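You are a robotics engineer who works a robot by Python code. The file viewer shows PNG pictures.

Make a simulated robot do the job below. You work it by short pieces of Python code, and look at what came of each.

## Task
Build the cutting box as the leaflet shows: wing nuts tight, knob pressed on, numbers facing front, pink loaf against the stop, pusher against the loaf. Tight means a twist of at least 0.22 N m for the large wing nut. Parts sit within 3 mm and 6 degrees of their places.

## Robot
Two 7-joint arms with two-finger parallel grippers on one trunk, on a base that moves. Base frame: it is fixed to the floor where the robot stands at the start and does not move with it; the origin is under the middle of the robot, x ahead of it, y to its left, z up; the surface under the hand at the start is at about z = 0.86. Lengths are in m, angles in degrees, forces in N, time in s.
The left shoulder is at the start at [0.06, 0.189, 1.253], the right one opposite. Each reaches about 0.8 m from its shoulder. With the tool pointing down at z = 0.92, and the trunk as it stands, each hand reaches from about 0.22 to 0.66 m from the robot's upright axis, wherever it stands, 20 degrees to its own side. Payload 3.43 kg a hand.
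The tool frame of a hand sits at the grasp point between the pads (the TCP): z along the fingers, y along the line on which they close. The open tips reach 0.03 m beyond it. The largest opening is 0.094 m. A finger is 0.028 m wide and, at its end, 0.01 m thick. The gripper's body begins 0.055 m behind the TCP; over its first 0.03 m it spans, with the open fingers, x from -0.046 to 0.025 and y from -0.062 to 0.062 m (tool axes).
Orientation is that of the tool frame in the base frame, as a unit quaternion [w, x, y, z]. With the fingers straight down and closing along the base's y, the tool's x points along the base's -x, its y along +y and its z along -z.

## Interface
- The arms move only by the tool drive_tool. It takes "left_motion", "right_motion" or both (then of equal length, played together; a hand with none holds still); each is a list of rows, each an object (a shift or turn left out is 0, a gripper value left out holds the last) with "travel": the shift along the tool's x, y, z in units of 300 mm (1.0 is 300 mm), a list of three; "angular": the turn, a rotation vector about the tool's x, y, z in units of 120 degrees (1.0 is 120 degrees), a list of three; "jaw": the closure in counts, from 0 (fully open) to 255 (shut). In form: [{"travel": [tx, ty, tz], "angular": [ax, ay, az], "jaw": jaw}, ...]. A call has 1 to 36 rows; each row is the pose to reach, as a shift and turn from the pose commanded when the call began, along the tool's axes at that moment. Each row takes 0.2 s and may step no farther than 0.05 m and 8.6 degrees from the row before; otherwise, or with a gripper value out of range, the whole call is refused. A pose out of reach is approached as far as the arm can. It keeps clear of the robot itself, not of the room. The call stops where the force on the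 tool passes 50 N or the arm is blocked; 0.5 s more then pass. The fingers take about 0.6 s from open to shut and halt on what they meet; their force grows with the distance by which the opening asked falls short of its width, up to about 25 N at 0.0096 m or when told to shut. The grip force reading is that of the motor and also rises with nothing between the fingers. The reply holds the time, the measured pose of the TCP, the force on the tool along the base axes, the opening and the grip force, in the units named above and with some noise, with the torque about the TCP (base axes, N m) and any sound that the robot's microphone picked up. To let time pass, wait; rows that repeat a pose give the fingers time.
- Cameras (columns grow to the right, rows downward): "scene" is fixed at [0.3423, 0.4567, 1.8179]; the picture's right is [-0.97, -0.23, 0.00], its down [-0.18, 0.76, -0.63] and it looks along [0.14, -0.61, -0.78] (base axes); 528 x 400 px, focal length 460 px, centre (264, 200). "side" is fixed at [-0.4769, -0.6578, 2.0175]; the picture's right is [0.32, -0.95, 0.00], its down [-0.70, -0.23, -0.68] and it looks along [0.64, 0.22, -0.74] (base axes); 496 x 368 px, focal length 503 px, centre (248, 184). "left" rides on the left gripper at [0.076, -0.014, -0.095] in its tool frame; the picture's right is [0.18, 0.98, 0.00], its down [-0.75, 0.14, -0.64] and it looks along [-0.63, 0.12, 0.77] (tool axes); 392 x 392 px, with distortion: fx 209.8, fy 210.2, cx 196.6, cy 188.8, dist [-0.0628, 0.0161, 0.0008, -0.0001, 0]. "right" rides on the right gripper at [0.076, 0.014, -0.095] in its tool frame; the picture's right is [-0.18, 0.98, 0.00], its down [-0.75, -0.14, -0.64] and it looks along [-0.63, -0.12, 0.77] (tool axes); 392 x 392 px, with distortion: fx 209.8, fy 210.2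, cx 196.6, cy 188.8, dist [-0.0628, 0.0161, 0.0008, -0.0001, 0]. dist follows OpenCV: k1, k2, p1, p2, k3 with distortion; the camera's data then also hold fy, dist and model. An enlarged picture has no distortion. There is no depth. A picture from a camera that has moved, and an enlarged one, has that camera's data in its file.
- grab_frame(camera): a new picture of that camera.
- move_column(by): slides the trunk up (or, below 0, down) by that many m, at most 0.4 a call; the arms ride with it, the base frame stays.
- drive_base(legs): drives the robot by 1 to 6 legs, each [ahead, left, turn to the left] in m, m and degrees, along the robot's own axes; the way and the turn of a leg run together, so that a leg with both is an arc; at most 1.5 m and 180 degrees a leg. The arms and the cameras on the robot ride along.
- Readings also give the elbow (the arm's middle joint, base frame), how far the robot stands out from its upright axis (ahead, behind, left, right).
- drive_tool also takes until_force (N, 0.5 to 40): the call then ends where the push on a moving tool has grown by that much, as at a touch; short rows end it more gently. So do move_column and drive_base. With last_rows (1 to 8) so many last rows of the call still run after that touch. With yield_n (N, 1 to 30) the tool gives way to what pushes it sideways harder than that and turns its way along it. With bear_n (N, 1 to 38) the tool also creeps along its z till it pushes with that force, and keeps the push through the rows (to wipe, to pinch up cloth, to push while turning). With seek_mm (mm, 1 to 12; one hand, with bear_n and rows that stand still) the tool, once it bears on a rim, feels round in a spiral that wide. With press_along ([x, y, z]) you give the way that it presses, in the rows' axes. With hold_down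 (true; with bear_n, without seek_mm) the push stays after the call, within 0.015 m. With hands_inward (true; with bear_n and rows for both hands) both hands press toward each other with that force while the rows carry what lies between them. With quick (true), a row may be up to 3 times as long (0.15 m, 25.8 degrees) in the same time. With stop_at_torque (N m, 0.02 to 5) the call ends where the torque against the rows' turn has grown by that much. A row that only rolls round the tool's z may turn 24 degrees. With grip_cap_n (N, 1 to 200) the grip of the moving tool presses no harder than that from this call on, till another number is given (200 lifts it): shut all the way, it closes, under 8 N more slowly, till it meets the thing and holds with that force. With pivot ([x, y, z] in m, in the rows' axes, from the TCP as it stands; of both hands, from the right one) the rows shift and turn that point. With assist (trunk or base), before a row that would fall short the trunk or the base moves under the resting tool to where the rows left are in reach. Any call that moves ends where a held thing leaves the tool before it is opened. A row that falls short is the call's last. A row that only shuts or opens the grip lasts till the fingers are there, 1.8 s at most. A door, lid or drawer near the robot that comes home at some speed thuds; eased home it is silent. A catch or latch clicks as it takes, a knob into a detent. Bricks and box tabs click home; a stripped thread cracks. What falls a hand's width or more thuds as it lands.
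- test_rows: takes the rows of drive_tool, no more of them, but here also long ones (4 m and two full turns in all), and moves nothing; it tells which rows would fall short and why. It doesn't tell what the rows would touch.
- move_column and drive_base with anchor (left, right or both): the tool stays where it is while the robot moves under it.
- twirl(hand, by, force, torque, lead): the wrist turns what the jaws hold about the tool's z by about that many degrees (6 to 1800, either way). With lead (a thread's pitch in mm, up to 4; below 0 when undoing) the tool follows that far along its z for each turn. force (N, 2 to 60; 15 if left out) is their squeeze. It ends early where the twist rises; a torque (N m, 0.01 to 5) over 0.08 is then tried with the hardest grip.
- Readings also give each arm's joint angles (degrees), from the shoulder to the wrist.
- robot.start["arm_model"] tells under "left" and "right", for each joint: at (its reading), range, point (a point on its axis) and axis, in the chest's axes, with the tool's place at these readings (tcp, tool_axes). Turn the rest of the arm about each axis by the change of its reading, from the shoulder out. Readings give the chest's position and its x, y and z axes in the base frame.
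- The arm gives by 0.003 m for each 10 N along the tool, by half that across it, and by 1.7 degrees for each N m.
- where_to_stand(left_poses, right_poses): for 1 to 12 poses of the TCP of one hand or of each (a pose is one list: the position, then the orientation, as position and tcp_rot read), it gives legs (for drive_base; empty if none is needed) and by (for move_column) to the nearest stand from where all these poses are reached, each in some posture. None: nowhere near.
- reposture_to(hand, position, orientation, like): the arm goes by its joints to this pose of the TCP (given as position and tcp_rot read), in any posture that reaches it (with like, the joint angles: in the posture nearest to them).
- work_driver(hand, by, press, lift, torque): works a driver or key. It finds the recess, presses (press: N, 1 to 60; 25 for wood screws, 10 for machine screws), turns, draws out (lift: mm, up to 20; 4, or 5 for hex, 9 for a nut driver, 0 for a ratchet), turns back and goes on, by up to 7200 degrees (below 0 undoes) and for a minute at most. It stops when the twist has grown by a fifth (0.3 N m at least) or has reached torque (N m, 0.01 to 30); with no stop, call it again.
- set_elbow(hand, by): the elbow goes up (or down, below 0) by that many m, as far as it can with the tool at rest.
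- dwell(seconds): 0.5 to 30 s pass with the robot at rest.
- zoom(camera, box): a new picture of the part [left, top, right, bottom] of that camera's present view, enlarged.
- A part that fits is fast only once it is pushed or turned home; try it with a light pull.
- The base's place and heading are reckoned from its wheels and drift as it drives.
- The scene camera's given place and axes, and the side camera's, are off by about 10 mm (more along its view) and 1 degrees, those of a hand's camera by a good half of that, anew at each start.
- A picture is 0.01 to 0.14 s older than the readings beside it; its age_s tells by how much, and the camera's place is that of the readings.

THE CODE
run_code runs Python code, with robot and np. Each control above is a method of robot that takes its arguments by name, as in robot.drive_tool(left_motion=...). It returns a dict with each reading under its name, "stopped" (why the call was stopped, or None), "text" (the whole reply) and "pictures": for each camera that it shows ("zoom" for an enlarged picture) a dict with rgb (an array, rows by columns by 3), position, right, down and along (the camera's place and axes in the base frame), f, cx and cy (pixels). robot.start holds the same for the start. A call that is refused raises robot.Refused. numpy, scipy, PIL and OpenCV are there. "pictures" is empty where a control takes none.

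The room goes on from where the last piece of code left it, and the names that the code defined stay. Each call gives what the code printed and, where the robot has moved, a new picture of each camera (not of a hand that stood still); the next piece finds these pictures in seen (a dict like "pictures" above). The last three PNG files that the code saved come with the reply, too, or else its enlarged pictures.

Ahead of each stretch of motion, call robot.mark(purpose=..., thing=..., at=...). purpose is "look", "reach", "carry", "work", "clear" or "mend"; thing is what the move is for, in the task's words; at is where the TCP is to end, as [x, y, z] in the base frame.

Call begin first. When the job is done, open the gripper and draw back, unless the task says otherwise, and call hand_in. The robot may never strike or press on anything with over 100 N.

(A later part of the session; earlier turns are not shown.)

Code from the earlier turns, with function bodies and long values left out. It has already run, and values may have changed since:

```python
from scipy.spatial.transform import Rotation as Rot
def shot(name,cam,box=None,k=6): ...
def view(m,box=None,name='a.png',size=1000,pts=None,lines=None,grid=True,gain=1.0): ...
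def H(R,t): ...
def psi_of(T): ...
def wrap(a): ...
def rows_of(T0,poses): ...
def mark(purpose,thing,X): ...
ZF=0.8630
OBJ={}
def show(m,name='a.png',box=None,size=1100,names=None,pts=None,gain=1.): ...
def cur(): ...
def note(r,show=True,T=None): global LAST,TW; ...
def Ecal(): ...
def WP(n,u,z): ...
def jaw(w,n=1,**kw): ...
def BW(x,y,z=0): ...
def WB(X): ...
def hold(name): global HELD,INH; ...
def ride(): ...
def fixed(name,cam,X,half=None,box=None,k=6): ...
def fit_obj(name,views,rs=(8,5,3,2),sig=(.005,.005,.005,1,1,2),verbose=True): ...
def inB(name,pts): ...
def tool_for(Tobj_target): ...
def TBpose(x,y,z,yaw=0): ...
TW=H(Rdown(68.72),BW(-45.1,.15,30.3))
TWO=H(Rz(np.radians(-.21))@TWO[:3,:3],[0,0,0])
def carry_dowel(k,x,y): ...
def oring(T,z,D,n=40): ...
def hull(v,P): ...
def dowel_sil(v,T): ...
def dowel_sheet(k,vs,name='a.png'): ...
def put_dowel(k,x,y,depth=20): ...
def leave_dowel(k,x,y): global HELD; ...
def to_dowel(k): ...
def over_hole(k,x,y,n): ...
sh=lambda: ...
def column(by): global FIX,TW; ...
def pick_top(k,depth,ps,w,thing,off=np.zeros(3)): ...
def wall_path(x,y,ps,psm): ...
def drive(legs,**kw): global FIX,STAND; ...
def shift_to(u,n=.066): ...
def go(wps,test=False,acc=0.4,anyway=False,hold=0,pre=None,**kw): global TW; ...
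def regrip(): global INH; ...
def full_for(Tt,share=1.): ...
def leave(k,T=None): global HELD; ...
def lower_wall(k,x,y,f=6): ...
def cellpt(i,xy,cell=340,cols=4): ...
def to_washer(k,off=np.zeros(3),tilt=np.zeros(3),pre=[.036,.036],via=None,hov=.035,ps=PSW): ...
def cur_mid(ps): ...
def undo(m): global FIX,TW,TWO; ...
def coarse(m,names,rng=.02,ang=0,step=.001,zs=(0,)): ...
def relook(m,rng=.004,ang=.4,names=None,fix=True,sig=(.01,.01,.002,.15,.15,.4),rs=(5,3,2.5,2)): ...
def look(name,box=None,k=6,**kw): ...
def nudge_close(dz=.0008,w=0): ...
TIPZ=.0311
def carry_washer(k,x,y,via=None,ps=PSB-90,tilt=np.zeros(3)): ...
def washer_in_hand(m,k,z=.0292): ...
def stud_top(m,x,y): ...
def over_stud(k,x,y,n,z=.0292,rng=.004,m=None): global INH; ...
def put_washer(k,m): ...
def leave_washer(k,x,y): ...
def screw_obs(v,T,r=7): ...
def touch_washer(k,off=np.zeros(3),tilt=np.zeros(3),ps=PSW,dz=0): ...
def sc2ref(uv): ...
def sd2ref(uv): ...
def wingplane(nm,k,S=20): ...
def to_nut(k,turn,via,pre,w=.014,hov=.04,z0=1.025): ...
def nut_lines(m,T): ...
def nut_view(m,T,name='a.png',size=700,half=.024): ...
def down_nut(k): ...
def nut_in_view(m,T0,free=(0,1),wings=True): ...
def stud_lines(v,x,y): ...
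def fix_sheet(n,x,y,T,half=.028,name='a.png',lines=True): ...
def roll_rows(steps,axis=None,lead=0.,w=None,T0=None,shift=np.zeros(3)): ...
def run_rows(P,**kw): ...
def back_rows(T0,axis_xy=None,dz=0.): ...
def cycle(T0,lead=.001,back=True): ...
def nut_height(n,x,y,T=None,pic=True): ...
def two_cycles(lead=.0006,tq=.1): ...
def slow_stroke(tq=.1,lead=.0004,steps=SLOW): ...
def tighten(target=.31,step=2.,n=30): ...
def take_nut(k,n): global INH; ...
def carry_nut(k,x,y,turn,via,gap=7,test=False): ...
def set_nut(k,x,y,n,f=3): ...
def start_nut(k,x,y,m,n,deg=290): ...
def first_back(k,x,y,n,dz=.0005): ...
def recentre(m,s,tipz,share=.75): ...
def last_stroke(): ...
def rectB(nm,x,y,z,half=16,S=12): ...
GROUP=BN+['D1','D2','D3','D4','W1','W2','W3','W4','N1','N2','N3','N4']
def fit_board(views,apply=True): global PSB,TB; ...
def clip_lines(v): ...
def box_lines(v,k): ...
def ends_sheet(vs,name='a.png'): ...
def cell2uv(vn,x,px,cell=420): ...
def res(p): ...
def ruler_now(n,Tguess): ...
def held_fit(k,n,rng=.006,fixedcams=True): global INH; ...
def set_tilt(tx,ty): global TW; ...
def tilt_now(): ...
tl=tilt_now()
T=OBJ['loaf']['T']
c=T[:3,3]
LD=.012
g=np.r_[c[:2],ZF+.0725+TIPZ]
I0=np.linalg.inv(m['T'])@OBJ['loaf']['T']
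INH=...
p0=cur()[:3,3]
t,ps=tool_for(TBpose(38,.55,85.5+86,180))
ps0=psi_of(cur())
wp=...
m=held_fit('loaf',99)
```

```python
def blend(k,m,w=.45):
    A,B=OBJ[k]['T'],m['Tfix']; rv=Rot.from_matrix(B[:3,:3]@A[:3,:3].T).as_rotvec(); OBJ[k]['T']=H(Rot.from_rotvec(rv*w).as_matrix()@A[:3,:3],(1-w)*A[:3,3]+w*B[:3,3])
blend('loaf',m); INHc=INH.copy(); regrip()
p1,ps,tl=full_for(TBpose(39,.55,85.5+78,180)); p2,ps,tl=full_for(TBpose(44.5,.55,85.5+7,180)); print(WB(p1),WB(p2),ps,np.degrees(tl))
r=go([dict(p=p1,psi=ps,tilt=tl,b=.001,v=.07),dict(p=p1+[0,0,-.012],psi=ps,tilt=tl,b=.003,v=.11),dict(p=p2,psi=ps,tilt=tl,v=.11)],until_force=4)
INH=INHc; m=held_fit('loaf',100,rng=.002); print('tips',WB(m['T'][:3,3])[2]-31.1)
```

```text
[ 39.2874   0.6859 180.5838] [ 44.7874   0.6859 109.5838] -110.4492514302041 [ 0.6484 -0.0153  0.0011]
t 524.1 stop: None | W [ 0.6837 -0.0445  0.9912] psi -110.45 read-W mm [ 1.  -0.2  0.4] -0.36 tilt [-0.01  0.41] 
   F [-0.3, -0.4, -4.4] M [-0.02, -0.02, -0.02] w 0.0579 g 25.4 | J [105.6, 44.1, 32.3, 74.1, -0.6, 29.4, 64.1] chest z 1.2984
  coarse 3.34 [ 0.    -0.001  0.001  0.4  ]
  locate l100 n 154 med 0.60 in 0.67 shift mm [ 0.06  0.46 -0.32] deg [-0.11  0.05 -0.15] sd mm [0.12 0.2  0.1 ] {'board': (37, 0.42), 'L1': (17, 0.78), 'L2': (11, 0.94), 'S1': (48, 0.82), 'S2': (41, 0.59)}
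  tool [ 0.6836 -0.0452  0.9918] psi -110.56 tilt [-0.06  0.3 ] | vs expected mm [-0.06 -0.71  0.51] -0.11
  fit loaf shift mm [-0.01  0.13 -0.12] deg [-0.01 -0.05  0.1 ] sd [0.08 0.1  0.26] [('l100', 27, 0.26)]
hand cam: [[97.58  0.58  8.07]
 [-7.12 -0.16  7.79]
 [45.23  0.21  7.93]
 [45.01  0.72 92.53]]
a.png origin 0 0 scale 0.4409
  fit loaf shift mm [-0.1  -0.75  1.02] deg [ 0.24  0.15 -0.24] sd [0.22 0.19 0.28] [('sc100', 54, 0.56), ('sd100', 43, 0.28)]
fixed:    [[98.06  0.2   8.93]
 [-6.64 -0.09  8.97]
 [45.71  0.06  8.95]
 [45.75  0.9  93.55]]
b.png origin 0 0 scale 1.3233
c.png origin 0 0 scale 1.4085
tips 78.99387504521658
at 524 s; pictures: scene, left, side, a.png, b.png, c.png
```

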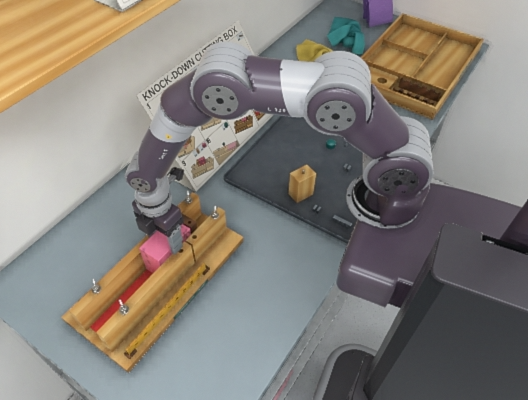

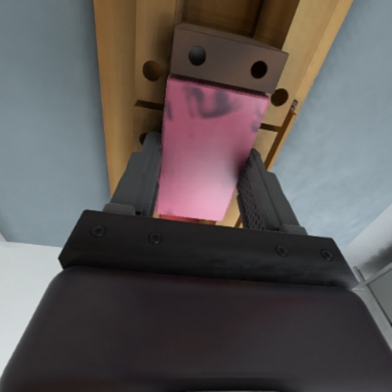

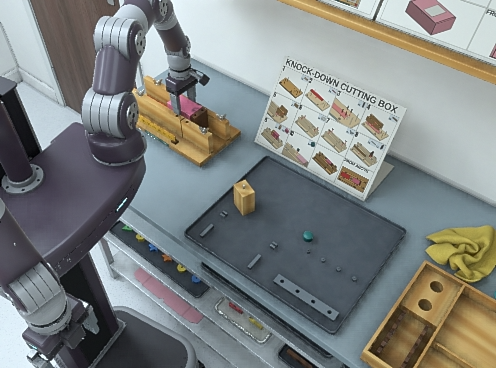

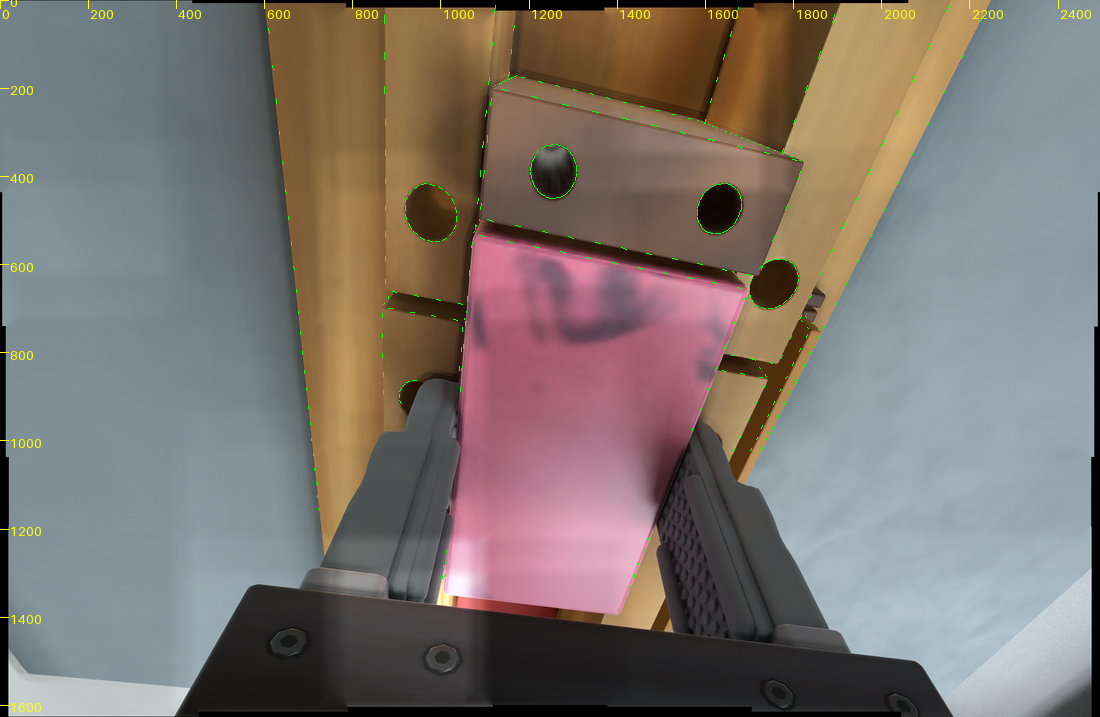

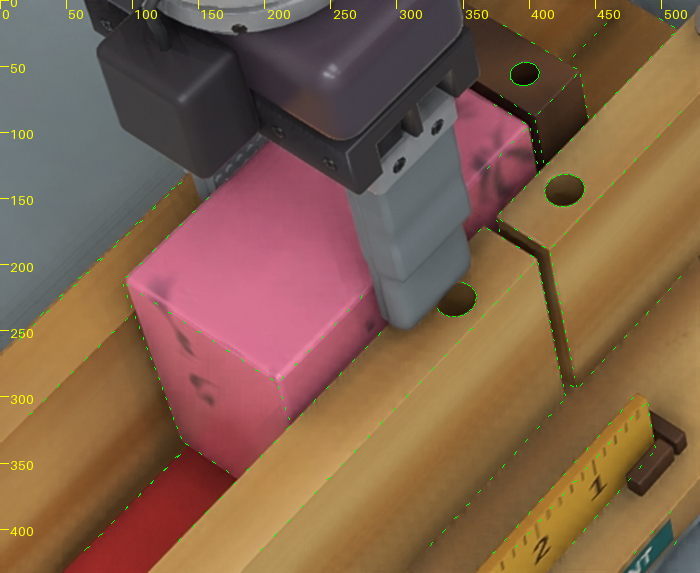

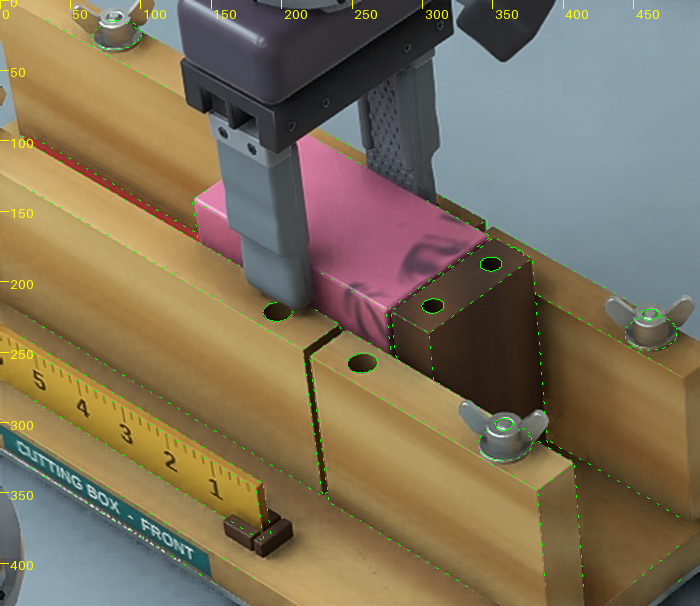

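```python
tl=tilt_now(); p0=cur()[:3,3]; eX=BW(1,0,0)-BW(0,0,0); mark('work','pink loaf',p0+3*eX-[0,0,.002])
r=go([dict(p=p0+5*eX+[0,0,-.0007],tilt=tl,v=.025)],until_force=2.5); print('moved',(WB(cur()[:3,3])-WB(p0)))
m=held_fit('loaf',101,rng=.002,fixedcams=False); print('tips',WB(m['T'][:3,3])[2]-31.1); view(m,[1000,400,1800,800],'b.png',1000)
```

```text
t 526.2 stop: None | W [ 0.6818 -0.0499  0.9911] psi -110.47 read-W mm [-0.4  0.2 -0.1] -0.05 tilt [0.13 0.8 ] 
   F [0.8, -0.5, -4.6] M [0.01, 0.0, 0.0] w 0.0579 g 25.0 | J [104.9, 43.7, 32.6, 74.5, -1.6, 28.9, 66.0] chest z 1.2984
    ["stopped in row 5 (left hand): the force on the tool changed by as much as was asked; the commanded pose now lies on the row's line, as far along as the tool got"]
moved [ 5.   0.  -0.7]
  coarse 3.28 [0.     0.0005 0.     0.    ]
  locate l101 n 144 med 0.56 in 0.72 shift mm [0.81 0.14 0.55] deg [-0.03  0.19  0.16] sd mm [0.11 0.19 0.1 ] {'board': (37, 0.33), 'L1': (14, 0.68), 'L2': (8, 0.79), 'S1': (47, 0.66), 'S2': (38, 0.54)}
  tool [ 0.6821 -0.0492  0.9915] psi -110.36 tilt [-0.06  0.77] | vs expected mm [0.24 0.62 0.47] 0.11
  fit loaf shift mm [-0.03 -0.08 -0.04] deg [-0.01 -0.01 -0.  ] sd [0.17 0.42 0.26] [('l101', 21, 0.3)]
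hand cam: [[101.23   0.5    7.42]
 [ -3.46  -0.61   7.93]
 [ 48.88  -0.06   7.67]
 [ 49.29   0.68  92.27]]
a.png origin 0 0 scale 0.4409
tips 78.76850860386853
b.png origin 1000 400 scale 1.25
at 526 s; pictures: scene, left, side, a.png, b.png
```

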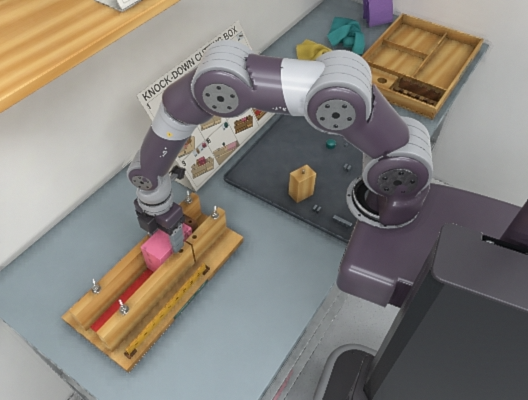

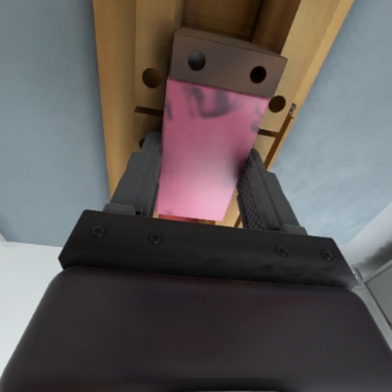

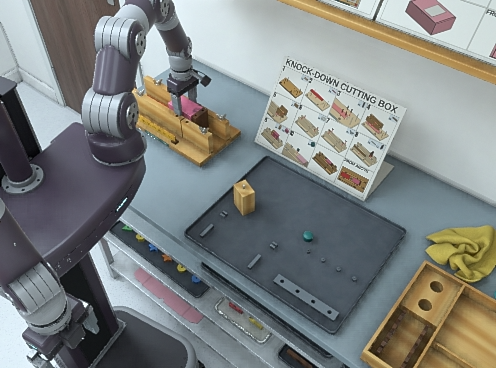

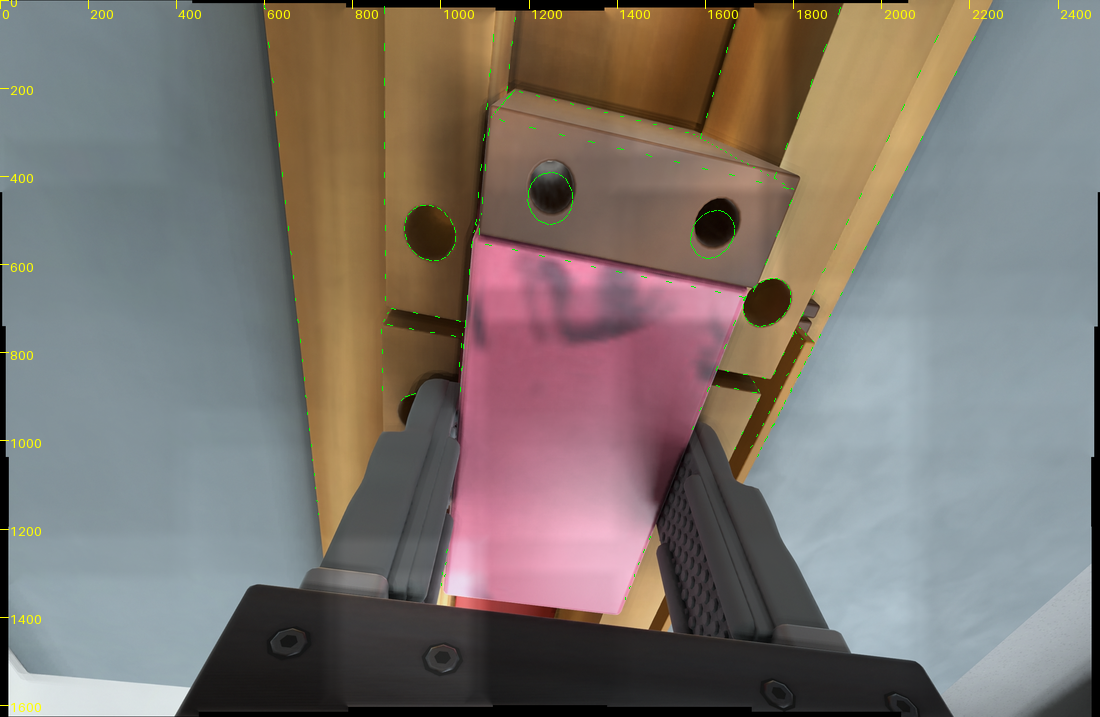

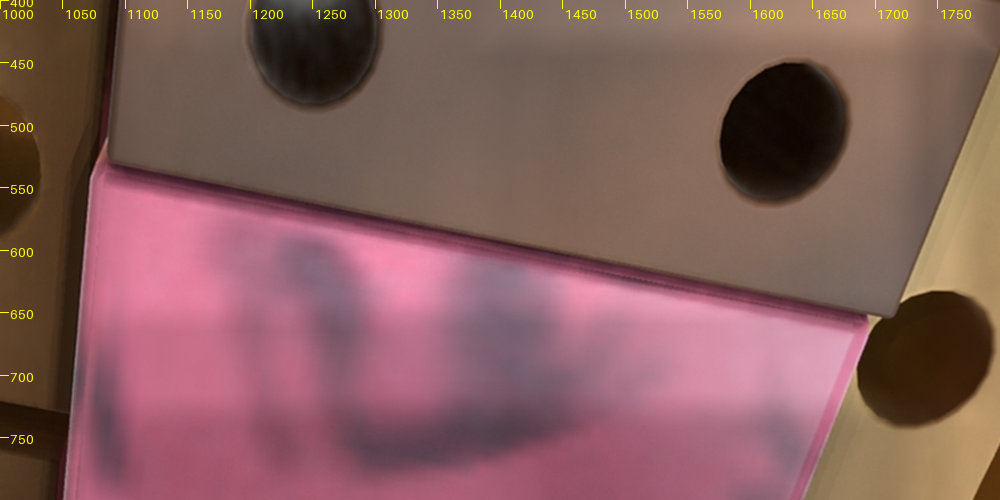

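```python
Ts0=OBJ['stop']['T'].copy(); OBJ['stop']['T']=TBpose(112.7,.2,95,90)
for cam,pre in(('scene','sc'),('side','sd')): v=fixed(f'{pre}101',cam,np.array([BW(111,0,95),BW(111,0,0),BW(0,0,90)]),half=14); v['tool']=m['T']
fit_obj('stop',['l101','sc101','sd101'],rs=(5,3,2),sig=(.002,.002,.001,1.5,1.5,1)); print(inB('stop',[(0,10,0),(0,10,-95),(0,-10,0),(0,-10,-95)]))
show(m,'a.png',size=1000,box=[900,100,1900,800]); show('sd101','b.png',size=900)
```

```text
fit stop shift mm [ 0.11 -0.05  0.14] deg [ 0.8 -0.2  0.4] sd [0.04 0.03 0.07] [('l101', 105, 0.3), ('sc101', 42, 0.25), ('sd101', 99, 0.25)]
[[102.71   0.25  95.28]
 [101.35   0.09   0.29]
 [122.71   0.39  95.  ]
 [121.35   0.23   0.01]]
a.png origin 900 100 scale 1.0
b.png origin 0 0 scale 1.8109
at 526 s; pictures: a.png, b.png
```

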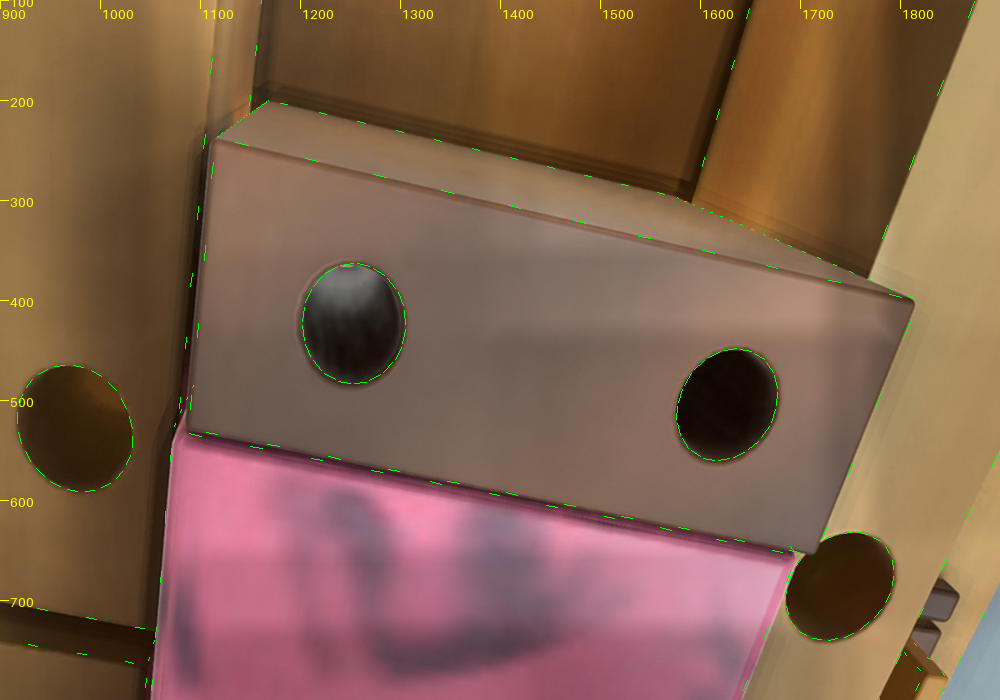

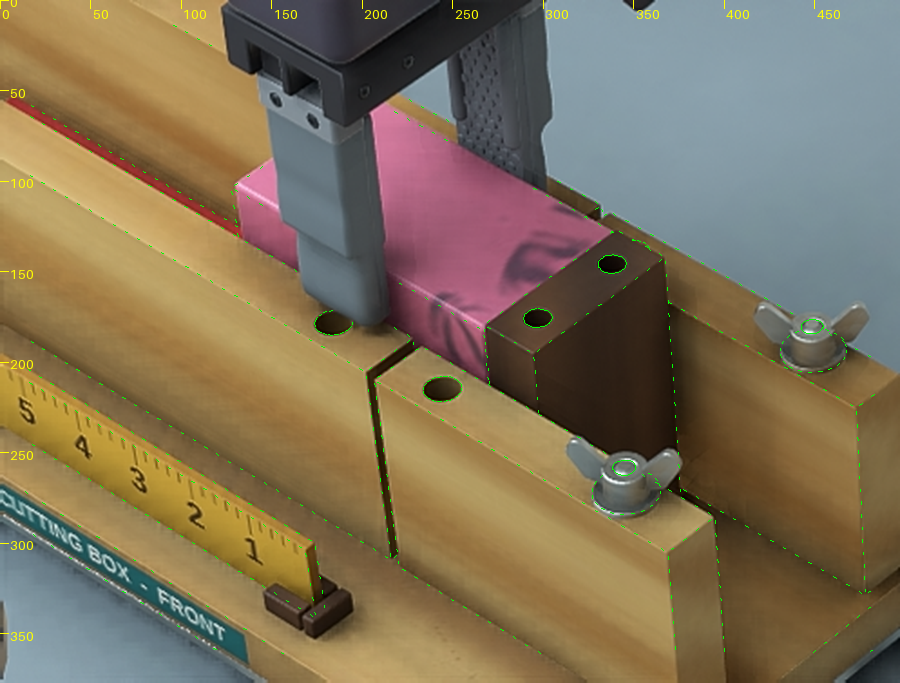

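```python
tl=tilt_now(); p0=cur()[:3,3]
r=go([dict(p=p0-.5*eX+[0,0,-.0012],tilt=tl,b=.0003,v=.025),dict(p=p0-.5*eX+[0,0,-.005],tilt=tl,v=.025)],until_force=4.5); print('moved',(WB(cur()[:3,3])-WB(p0)))
m=held_fit('loaf',102,rng=.002,fixedcams=False); print('tips',WB(m['T'][:3,3])[2]-31.1)
fit_obj('stop',['l102'],rs=(8,5,3,2),sig=(.002,.002,.0005,1.5,1.5,1)); print(inB('stop',[(0,10,0),(0,10,-95)])); show(m,'a.png',size=1000,box=[700,100,2000,1450])
```

```text
t 527.6 stop: None | W [ 0.6821 -0.0491  0.9912] psi -110.47 read-W mm [ 0.9 -0.5  0. ] -0.05 tilt [0.04 0.73] 
   F [-1.0, 0.2, -4.7] M [-0.08, 0.01, -0.03] w 0.0579 g 24.9 | J [105.0, 43.9, 32.6, 74.4, -1.4, 29.0, 65.7] chest z 1.2983
    ["stopped in row 5 (left hand): the force on the tool changed by as much as was asked; the commanded pose now lies on the row's line, as far along as the tool got"]
moved [-0.1273 -0.     -0.3056]
  coarse 3.34 [0.  0.  0.  0.4]
  locate l102 n 141 med 0.58 in 0.70 shift mm [ 0.3   0.26 -0.27] deg [-0.07  0.12 -0.22] sd mm [0.12 0.2  0.1 ] {'board': (36, 0.42), 'L1': (13, 0.73), 'L2': (8, 0.94), 'S1': (47, 0.78), 'S2': (37, 0.3)}
  tool [ 0.6823 -0.049   0.9908] psi -110.34 tilt [-0.08  0.66] | vs expected mm [ 0.16  0.15 -0.39] 0.13
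  fit loaf shift mm [ 0.06  0.14 -0.01] deg [-0.05  0.02 -0.  ] sd [0.07 0.09 0.25] [('l102', 30, 0.23)]
hand cam: [[101.03   0.65   6.86]
 [ -3.66  -0.5    7.07]
 [ 48.68   0.08   6.96]
 [ 48.84   0.79  91.56]]
a.png origin 0 0 scale 0.4409
tips 78.07278611657486
  fit stop shift mm [0.3  0.23 0.19] deg [-0.18  0.17  0.09] sd [0.04 0.04 0.15] [('l102', 97, 0.27)]
[[102.39   0.43  95.43]
 [101.41   0.11   0.43]]
a.png origin 700 100 scale 0.7407
at 528 s; pictures: scene, side, a.png
```

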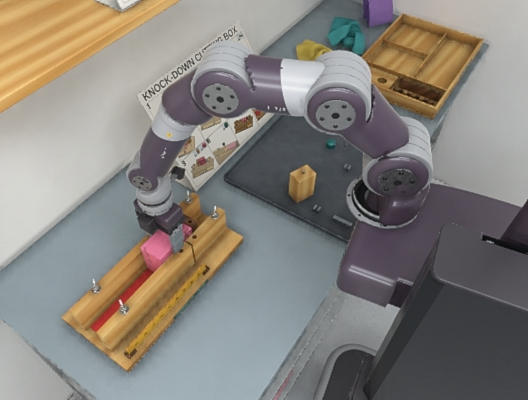

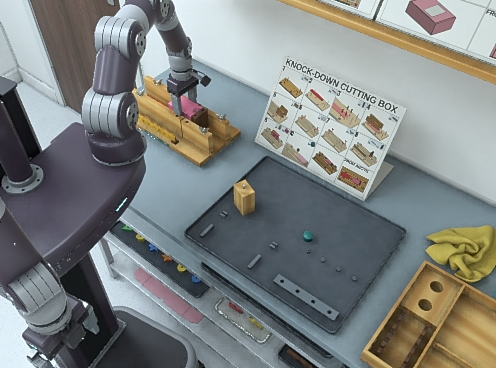

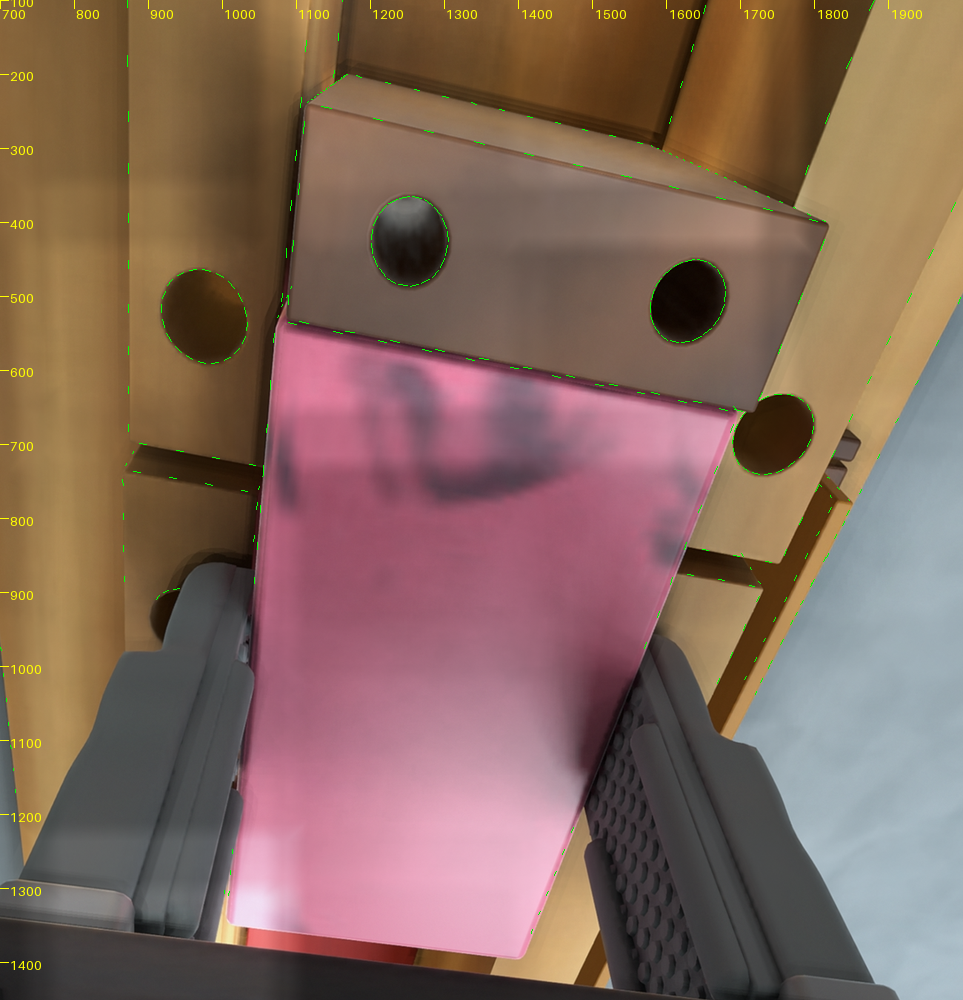

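```python
T=cur(); T2=T.copy(); T2[2,3]-=.0017
r=note(robot.drive_tool(left_motion=rows_of(T,[(T2,None),(T2,None),(T2,None)])),T=T2)
print([l for l in r['text'].split('\n') if 'mean' in l])
assert r['left_wrist_force'][2]>-3
leave('loaf',TBpose(49,.4,90.7,180)); GROUP.append('loaf'); tl=tilt_now()
p0=cur()[:3,3]; T=OBJ['pusher']['T']; c=T[:3,3]; ps0=psi_of(cur()); print(ps0,psi_of(T),OBJ['pusher']['d'])
ps=psi_of(T)+90; turn=wrap(ps-ps0); print(ps,turn)
mark('reach','pusher',np.r_[c[:2],ZF+.0725+TIPZ])
wp=[dict(p=p0+[0,0,.025],w=.068,v=.4,b=.005,tilt=tl),dict(p=np.r_[p0[:2],1.045],w=.068,v=.8,b=.02),dict(p=np.r_[c[:2],1.045],psi=ps,b=.035,w=.072),dict(p=c+[0,0,TIPZ+.02],psi=ps,v=.6)]
go(wp,pre=[.068],test=True)
wp[2]['psi']=wp[3]['psi']=ps+180; go(wp,pre=[.068],test=True)
```

```text
t 528.3 stop: None | W [ 0.6823 -0.049   0.9891] psi -110.47 read-W mm [0.1 0.2 1.5] -0.21 tilt [-0.01  0.41] 
   F [0.0, 1.0, 0.2] M [-0.11, 0.07, -0.04] w 0.0579 g 25.5 | J [105.0, 44.1, 32.5, 74.2, -1.1, 29.2, 65.4] chest z 1.2986
['left_mean force: [-0.34, 0.65, -0.84]', 'right_mean force: [0.24, -0.07, 0.08]']
-110.46983379237024 48.14660483003017 [0.0549 0.039  0.0835]
138.14660483003018 -111.38356137759956
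20 rows: every row is in reach
15 rows: left hand would fall short: row 12, 13, 14 (row 12: joint 7 at its end (1 is at the shoulder); short by 0.03 m and 5.0 degrees; another posture of the arm reaches the last pose; with assist the robot looks for a place from which the rows are in reach)
at 528 s; pictures: scene, side
```

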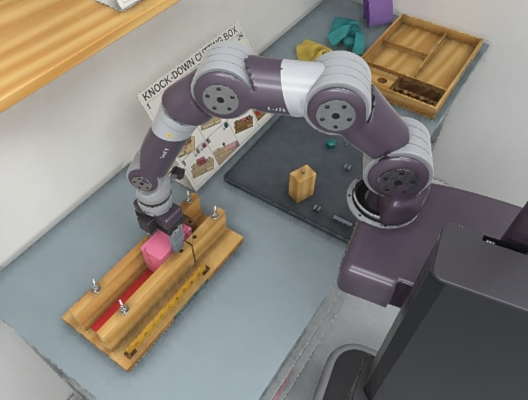

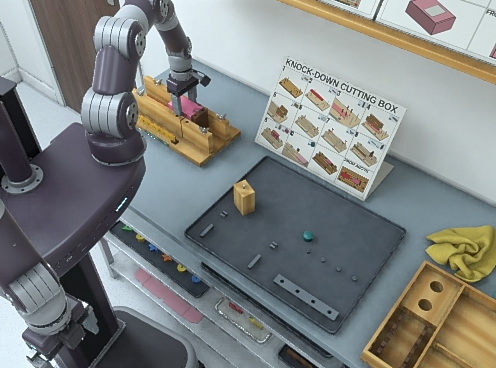

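```python
wp=[dict(p=p0+[0,0,.025],w=.068,v=.4,b=.005,tilt=tl),dict(p=np.r_[p0[:2],1.045],w=.068,v=.8,b=.02),dict(p=np.r_[c[:2],1.045],psi=ps,b=.035,w=.072),dict(p=c+[0,0,TIPZ+.02],psi=ps,v=.6)]
go(wp,pre=[.068]); m=look('l103',rng=.005,names=['pusher']); show(m,'a.png',size=1100)
for cam,pre in(('scene','sc'),('side','sd')): v=fixed(f'{pre}103',cam,np.array([BW(125,0,95),BW(111,0,0),BW(-10,0,90),BW(-10,0,0)]),half=14)
fit_obj('loaf',['sc103','sd103'],rs=(4,3,2),sig=(.002,.002,.001,.5,.5,1)); print(inB('loaf',[(-52.35,0,0),(52.35,0,0),(0,0,-85)]))
fit_obj('stop',['sc103','sd103'],rs=(4,3,2),sig=(.002,.002,.001,1,1,1)); print(inB('stop',[(0,10,0),(0,10,-95)]))
show('sc103','b.png',size=900); show('sd103','c.png',size=900)
```

```text
t 534.2 stop: None | W [ 0.4233 -0.3404  0.9985] psi 138.15 read-W mm [-1.4  1.8 -0.6] 0.23 tilt [0.08 0.22] 
   F [-0.2, 0.1, 0.4] M [0.0, -0.02, -0.01] w 0.072 g 0.0 | J [45.0, 24.0, 46.3, 100.2, -0.6, 9.5, 13.9] chest z 1.2988
  coarse 3.7 [-0.     0.001 -0.001  0.   ]
  locate l103 n 72 med 0.23 in 0.83 shift mm [ 0.24  0.08 -0.87] deg [-0.1  -0.03  0.24] sd mm [0.35 0.42 0.21] {'pusher': (72, 0.23)}
  tool [ 0.4237 -0.3392  0.9967] psi 138.61 tilt [0.1  0.11] | vs expected mm [ 0.45  1.19 -1.77] 0.46
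a.png origin 0 0 scale 0.4409
  fit loaf shift mm [0.19 0.11 1.49] deg [-0.06  0.39  0.13] sd [0.14 0.16 0.19] [('sc103', 85, 0.27), ('sd103', 59, 0.27)]
[[101.18   0.65  92.37]
 [ -3.52   0.42  92.  ]
 [ 49.13   0.02   7.19]]
  fit stop shift mm [ 0.11  0.85 -0.25] deg [-0.59  0.06 -0.24] sd [0.06 0.06 0.08] [('sc103', 80, 0.23), ('sd103', 98, 0.25)]
[[101.56   0.27  95.08]
 [101.52   0.21   0.08]]
b.png origin 0 0 scale 1.6514
c.png origin 0 0 scale 1.8109
at 534 s; pictures: scene, left, side, a.png, b.png, c.png
```

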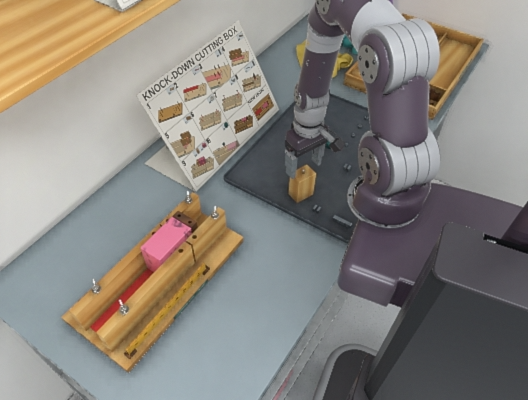

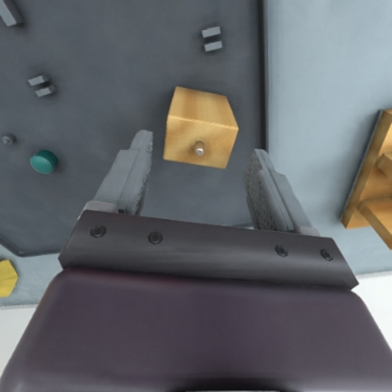

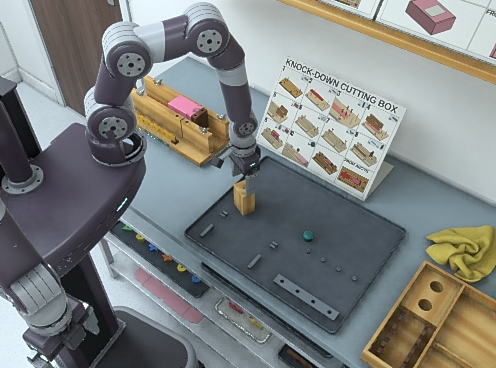

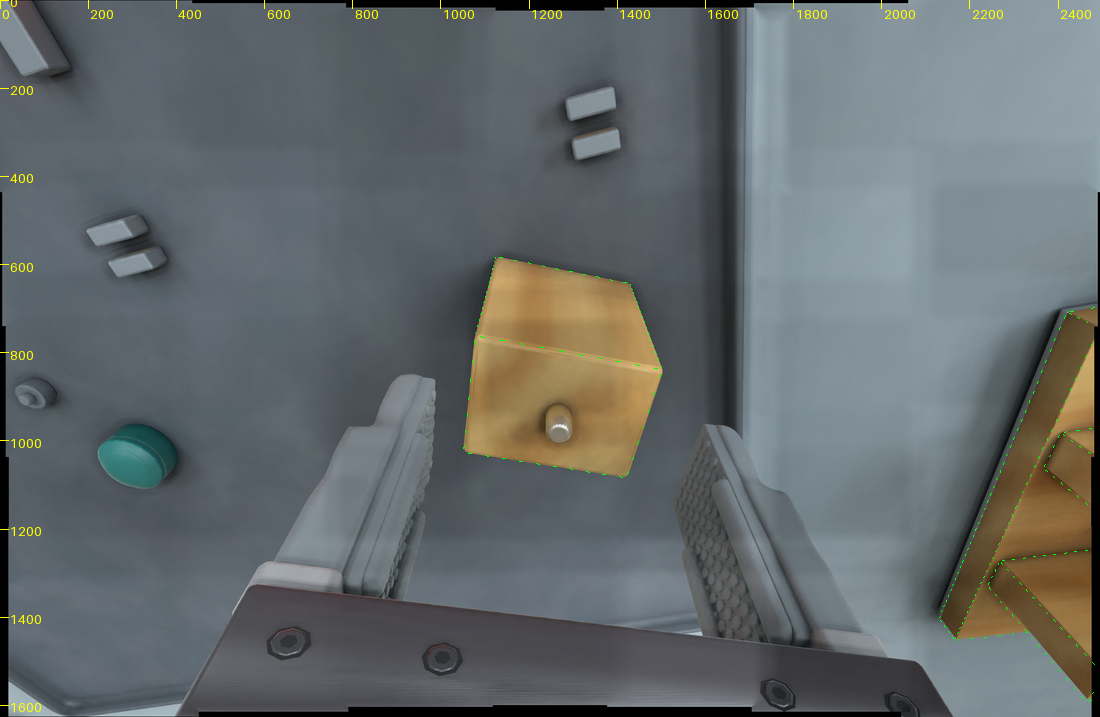

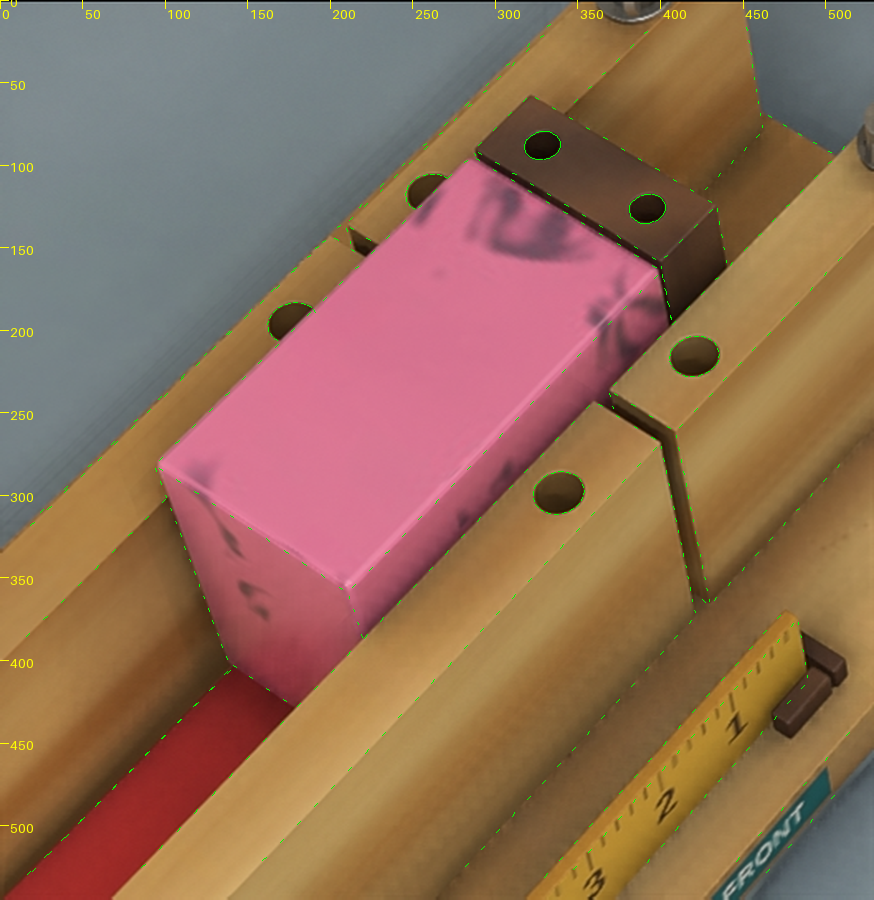

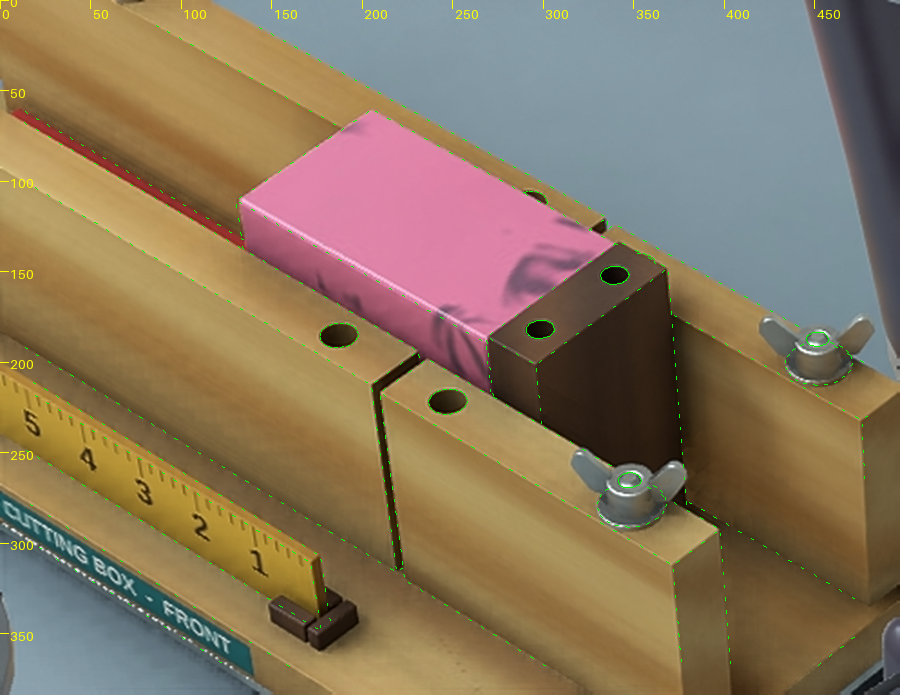

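```python
g=np.r_[c[:2],ZF+.0727+TIPZ]; go([dict(p=g+[0,0,.018],psi=ps,b=.004,v=.3),dict(p=g,psi=ps,v=.3)])
m=look('l104',rng=.002,names=['pusher','board']); I0=np.linalg.inv(m['T'])@OBJ['pusher']['T']; tip=(m['T'][2,3]-TIPZ-ZF)*1000; print(I0[:3,3]*1000,psi_of(I0),'tips over floor',tip)
if abs(I0[1,3])<.0015 and 71<tip<75:
    jaw(0); hold('pusher'); m2=shot('l105','left',[0,0,392,255]); m2['C']=m['C'].copy(); fit_obj('pusher',['l105'],sig=(.001,.002,.0003,.3,.3,1)); INH=np.linalg.inv(m['T'])@OBJ['pusher']['T']; print(INH); show(m2,'a.png',size=1100)
```

```text
t 535.3 stop: None | W [ 0.4233 -0.3404  0.9668] psi 138.15 read-W mm [-0.4 -1.3  0. ] 0.24 tilt [0.08 0.22] 
   F [-0.1, -0.5, 0.2] M [0.02, 0.01, 0.03] w 0.072 g 0.0 | J [44.8, 29.5, 47.7, 96.2, -1.0, 6.6, 14.6] chest z 1.2988
  coarse 3.56 [-0.0005 -0.0005  0.001   0.    ]
  locate l104 n 136 med 0.26 in 0.77 shift mm [ 0.53  0.44 -0.78] deg [-0.12  0.    0.02] sd mm [0.12 0.19 0.16] {'pusher': (68, 0.25), 'board': (68, 0.28)}
  tool [ 0.4233 -0.3407  0.9671] psi 138.41 tilt [0.08 0.09] | vs expected mm [ 0.04 -0.26  0.3 ] 0.26
[ 0.2017  0.1264 19.7173] 90.2619870364883 tips over floor 73.00165603662478
t 536.5 stop: None | W [ 0.4233 -0.3407  0.9671] psi 138.16 read-W mm [2.3 1.4 0.8] 0.09 tilt [0.04 0.11] 
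   F [0.2, 0.0, -1.1] M [0.02, -0.01, 0.0] w 0.0554 g 25.1 | J [44.9, 29.6, 47.6, 96.1, -0.5, 6.7, 13.9] chest z 1.2988
in hand [ 0.2034  0.1668 19.717 ]
  fit pusher shift mm [-0.07 -0.4   0.03] deg [0.05 0.05 0.11] sd [0.13 0.08 0.16] [('l105', 65, 0.05)]
[[-0.0026  1.     -0.0011 -0.    ]
 [ 1.      0.0026  0.0021 -0.0002]
 [ 0.0021 -0.0011 -1.      0.0197]
 [ 0.      0.      0.      1.    ]]
a.png origin 0 0 scale 0.4409
at 537 s; pictures: scene, left, side, a.png
```

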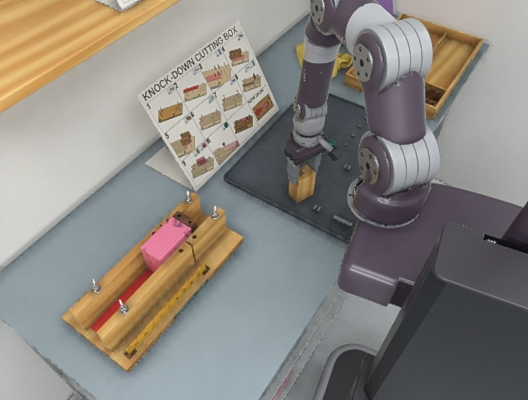

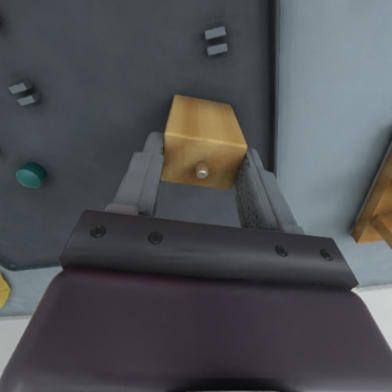

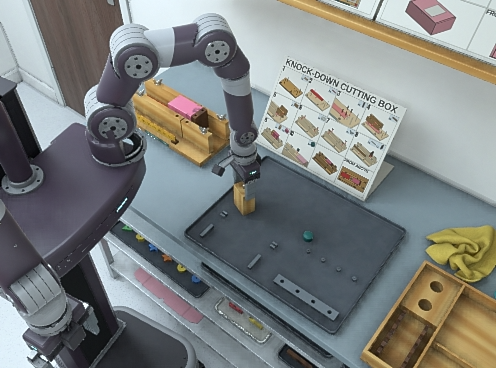

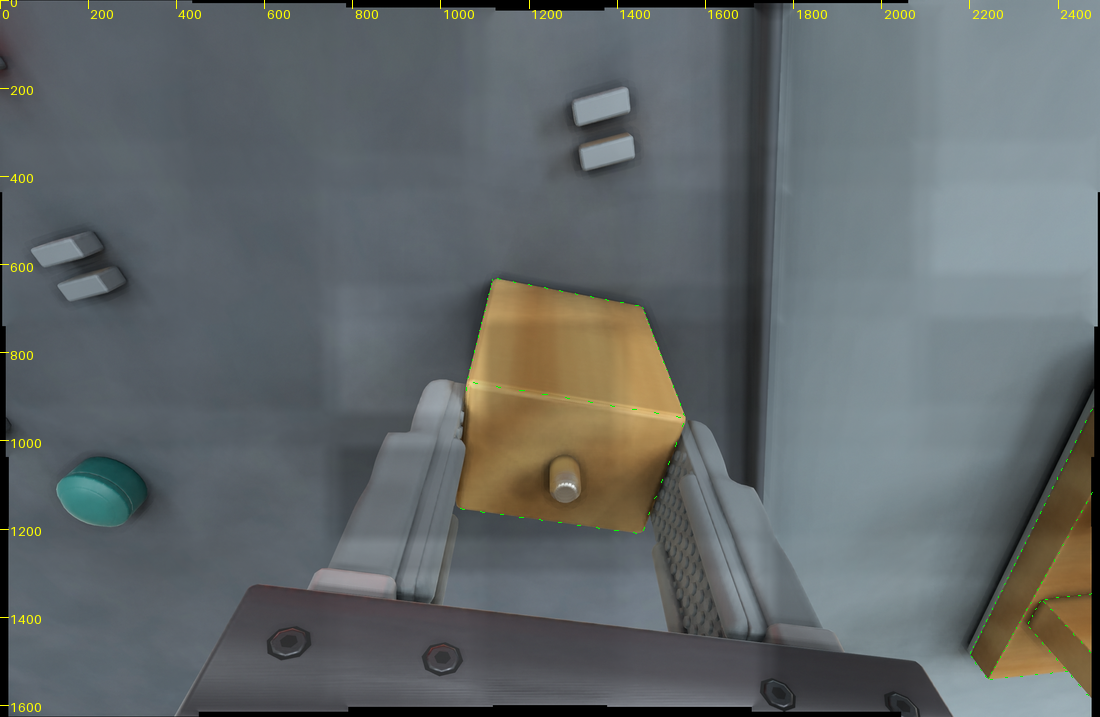

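```python
p0=cur()[:3,3]; ride(); t,ps=tool_for(TBpose(-34,.55,84.4+86,90)); print(WB(t),ps); mark('carry','pusher',BW(-23.7,.5,5+104.1)); ps0=psi_of(cur())
wp=[dict(p=p0+[0,0,.015],v=.3,b=.005),dict(p=np.r_[p0[:2],1.09],b=.04),dict(p=WP(.58,.04,1.108),b=.1,psi=ps0+wrap(ps-ps0)*.55),dict(p=np.r_[t[:2],1.105],psi=ps,b=.015),dict(p=t,psi=ps,v=.45)]
go(wp,test=True); go(wp); m=held_fit('pusher',106)
```

```text
[-34.0125   0.7647 190.0876] 69.08917500937666
17 rows: every row is in reach
t 541.0 stop: None | W [0.7121 0.029  1.0717] psi 69.09 read-W mm [ 0.2  0.7 -1.9] 0.16 tilt [ 0.16 -0.03] 
   F [0.0, -0.2, -0.7] M [0.01, 0.01, 0.01] w 0.0554 g 24.8 | J [114.3, 42.0, 23.7, 70.7, 0.2, 43.5, -125.2] chest z 1.2995
  coarse 3.35 [-0.0005  0.      0.      0.    ]
  locate l106 n 250 med 0.48 in 0.83 shift mm [0.63 1.4  0.19] deg [-0.16  0.15  0.11] sd mm [0.19 0.27 0.16] {'board': (58, 0.48), 'liner': (23, 1.51), 'L1': (65, 0.51), 'L2': (63, 0.26), 'S1': (32, 0.29), 'S2': (9, 0.29)}
  tool [0.7121 0.0301 1.0722] psi 69.37 tilt [ 0.01 -0.18] | vs expected mm [0.02 1.09 0.44] 0.28
  fit pusher shift mm [-0.04 -0.1  -0.01] deg [ 0.05  0.01 -0.01] sd [0.07 0.15 0.17] [('l106', 69, 0.2)]
hand cam: [[-34.65 -27.32  87.36]
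 [-34.9   27.54  87.29]
 [-34.78   0.11  87.32]
 [-34.86   0.21 170.83]]
a.png origin 0 0 scale 0.4409
  fit pusher shift mm [-0.47 -0.6  -0.82] deg [-0.06 -0.32  0.05] sd [0.16 0.15 0.15] [('sc106', 62, 0.22), ('sd106', 78, 0.23)]
fixed:    [[-33.98 -27.07  86.38]
 [-34.29  27.79  86.63]
 [-34.14   0.36  86.51]
 [-34.13  -0.02 170.01]]
b.png origin 0 0 scale 1.3233
c.png origin 0 0 scale 1.4056
at 541 s; pictures: scene, left, side, a.png, b.png, c.png
```

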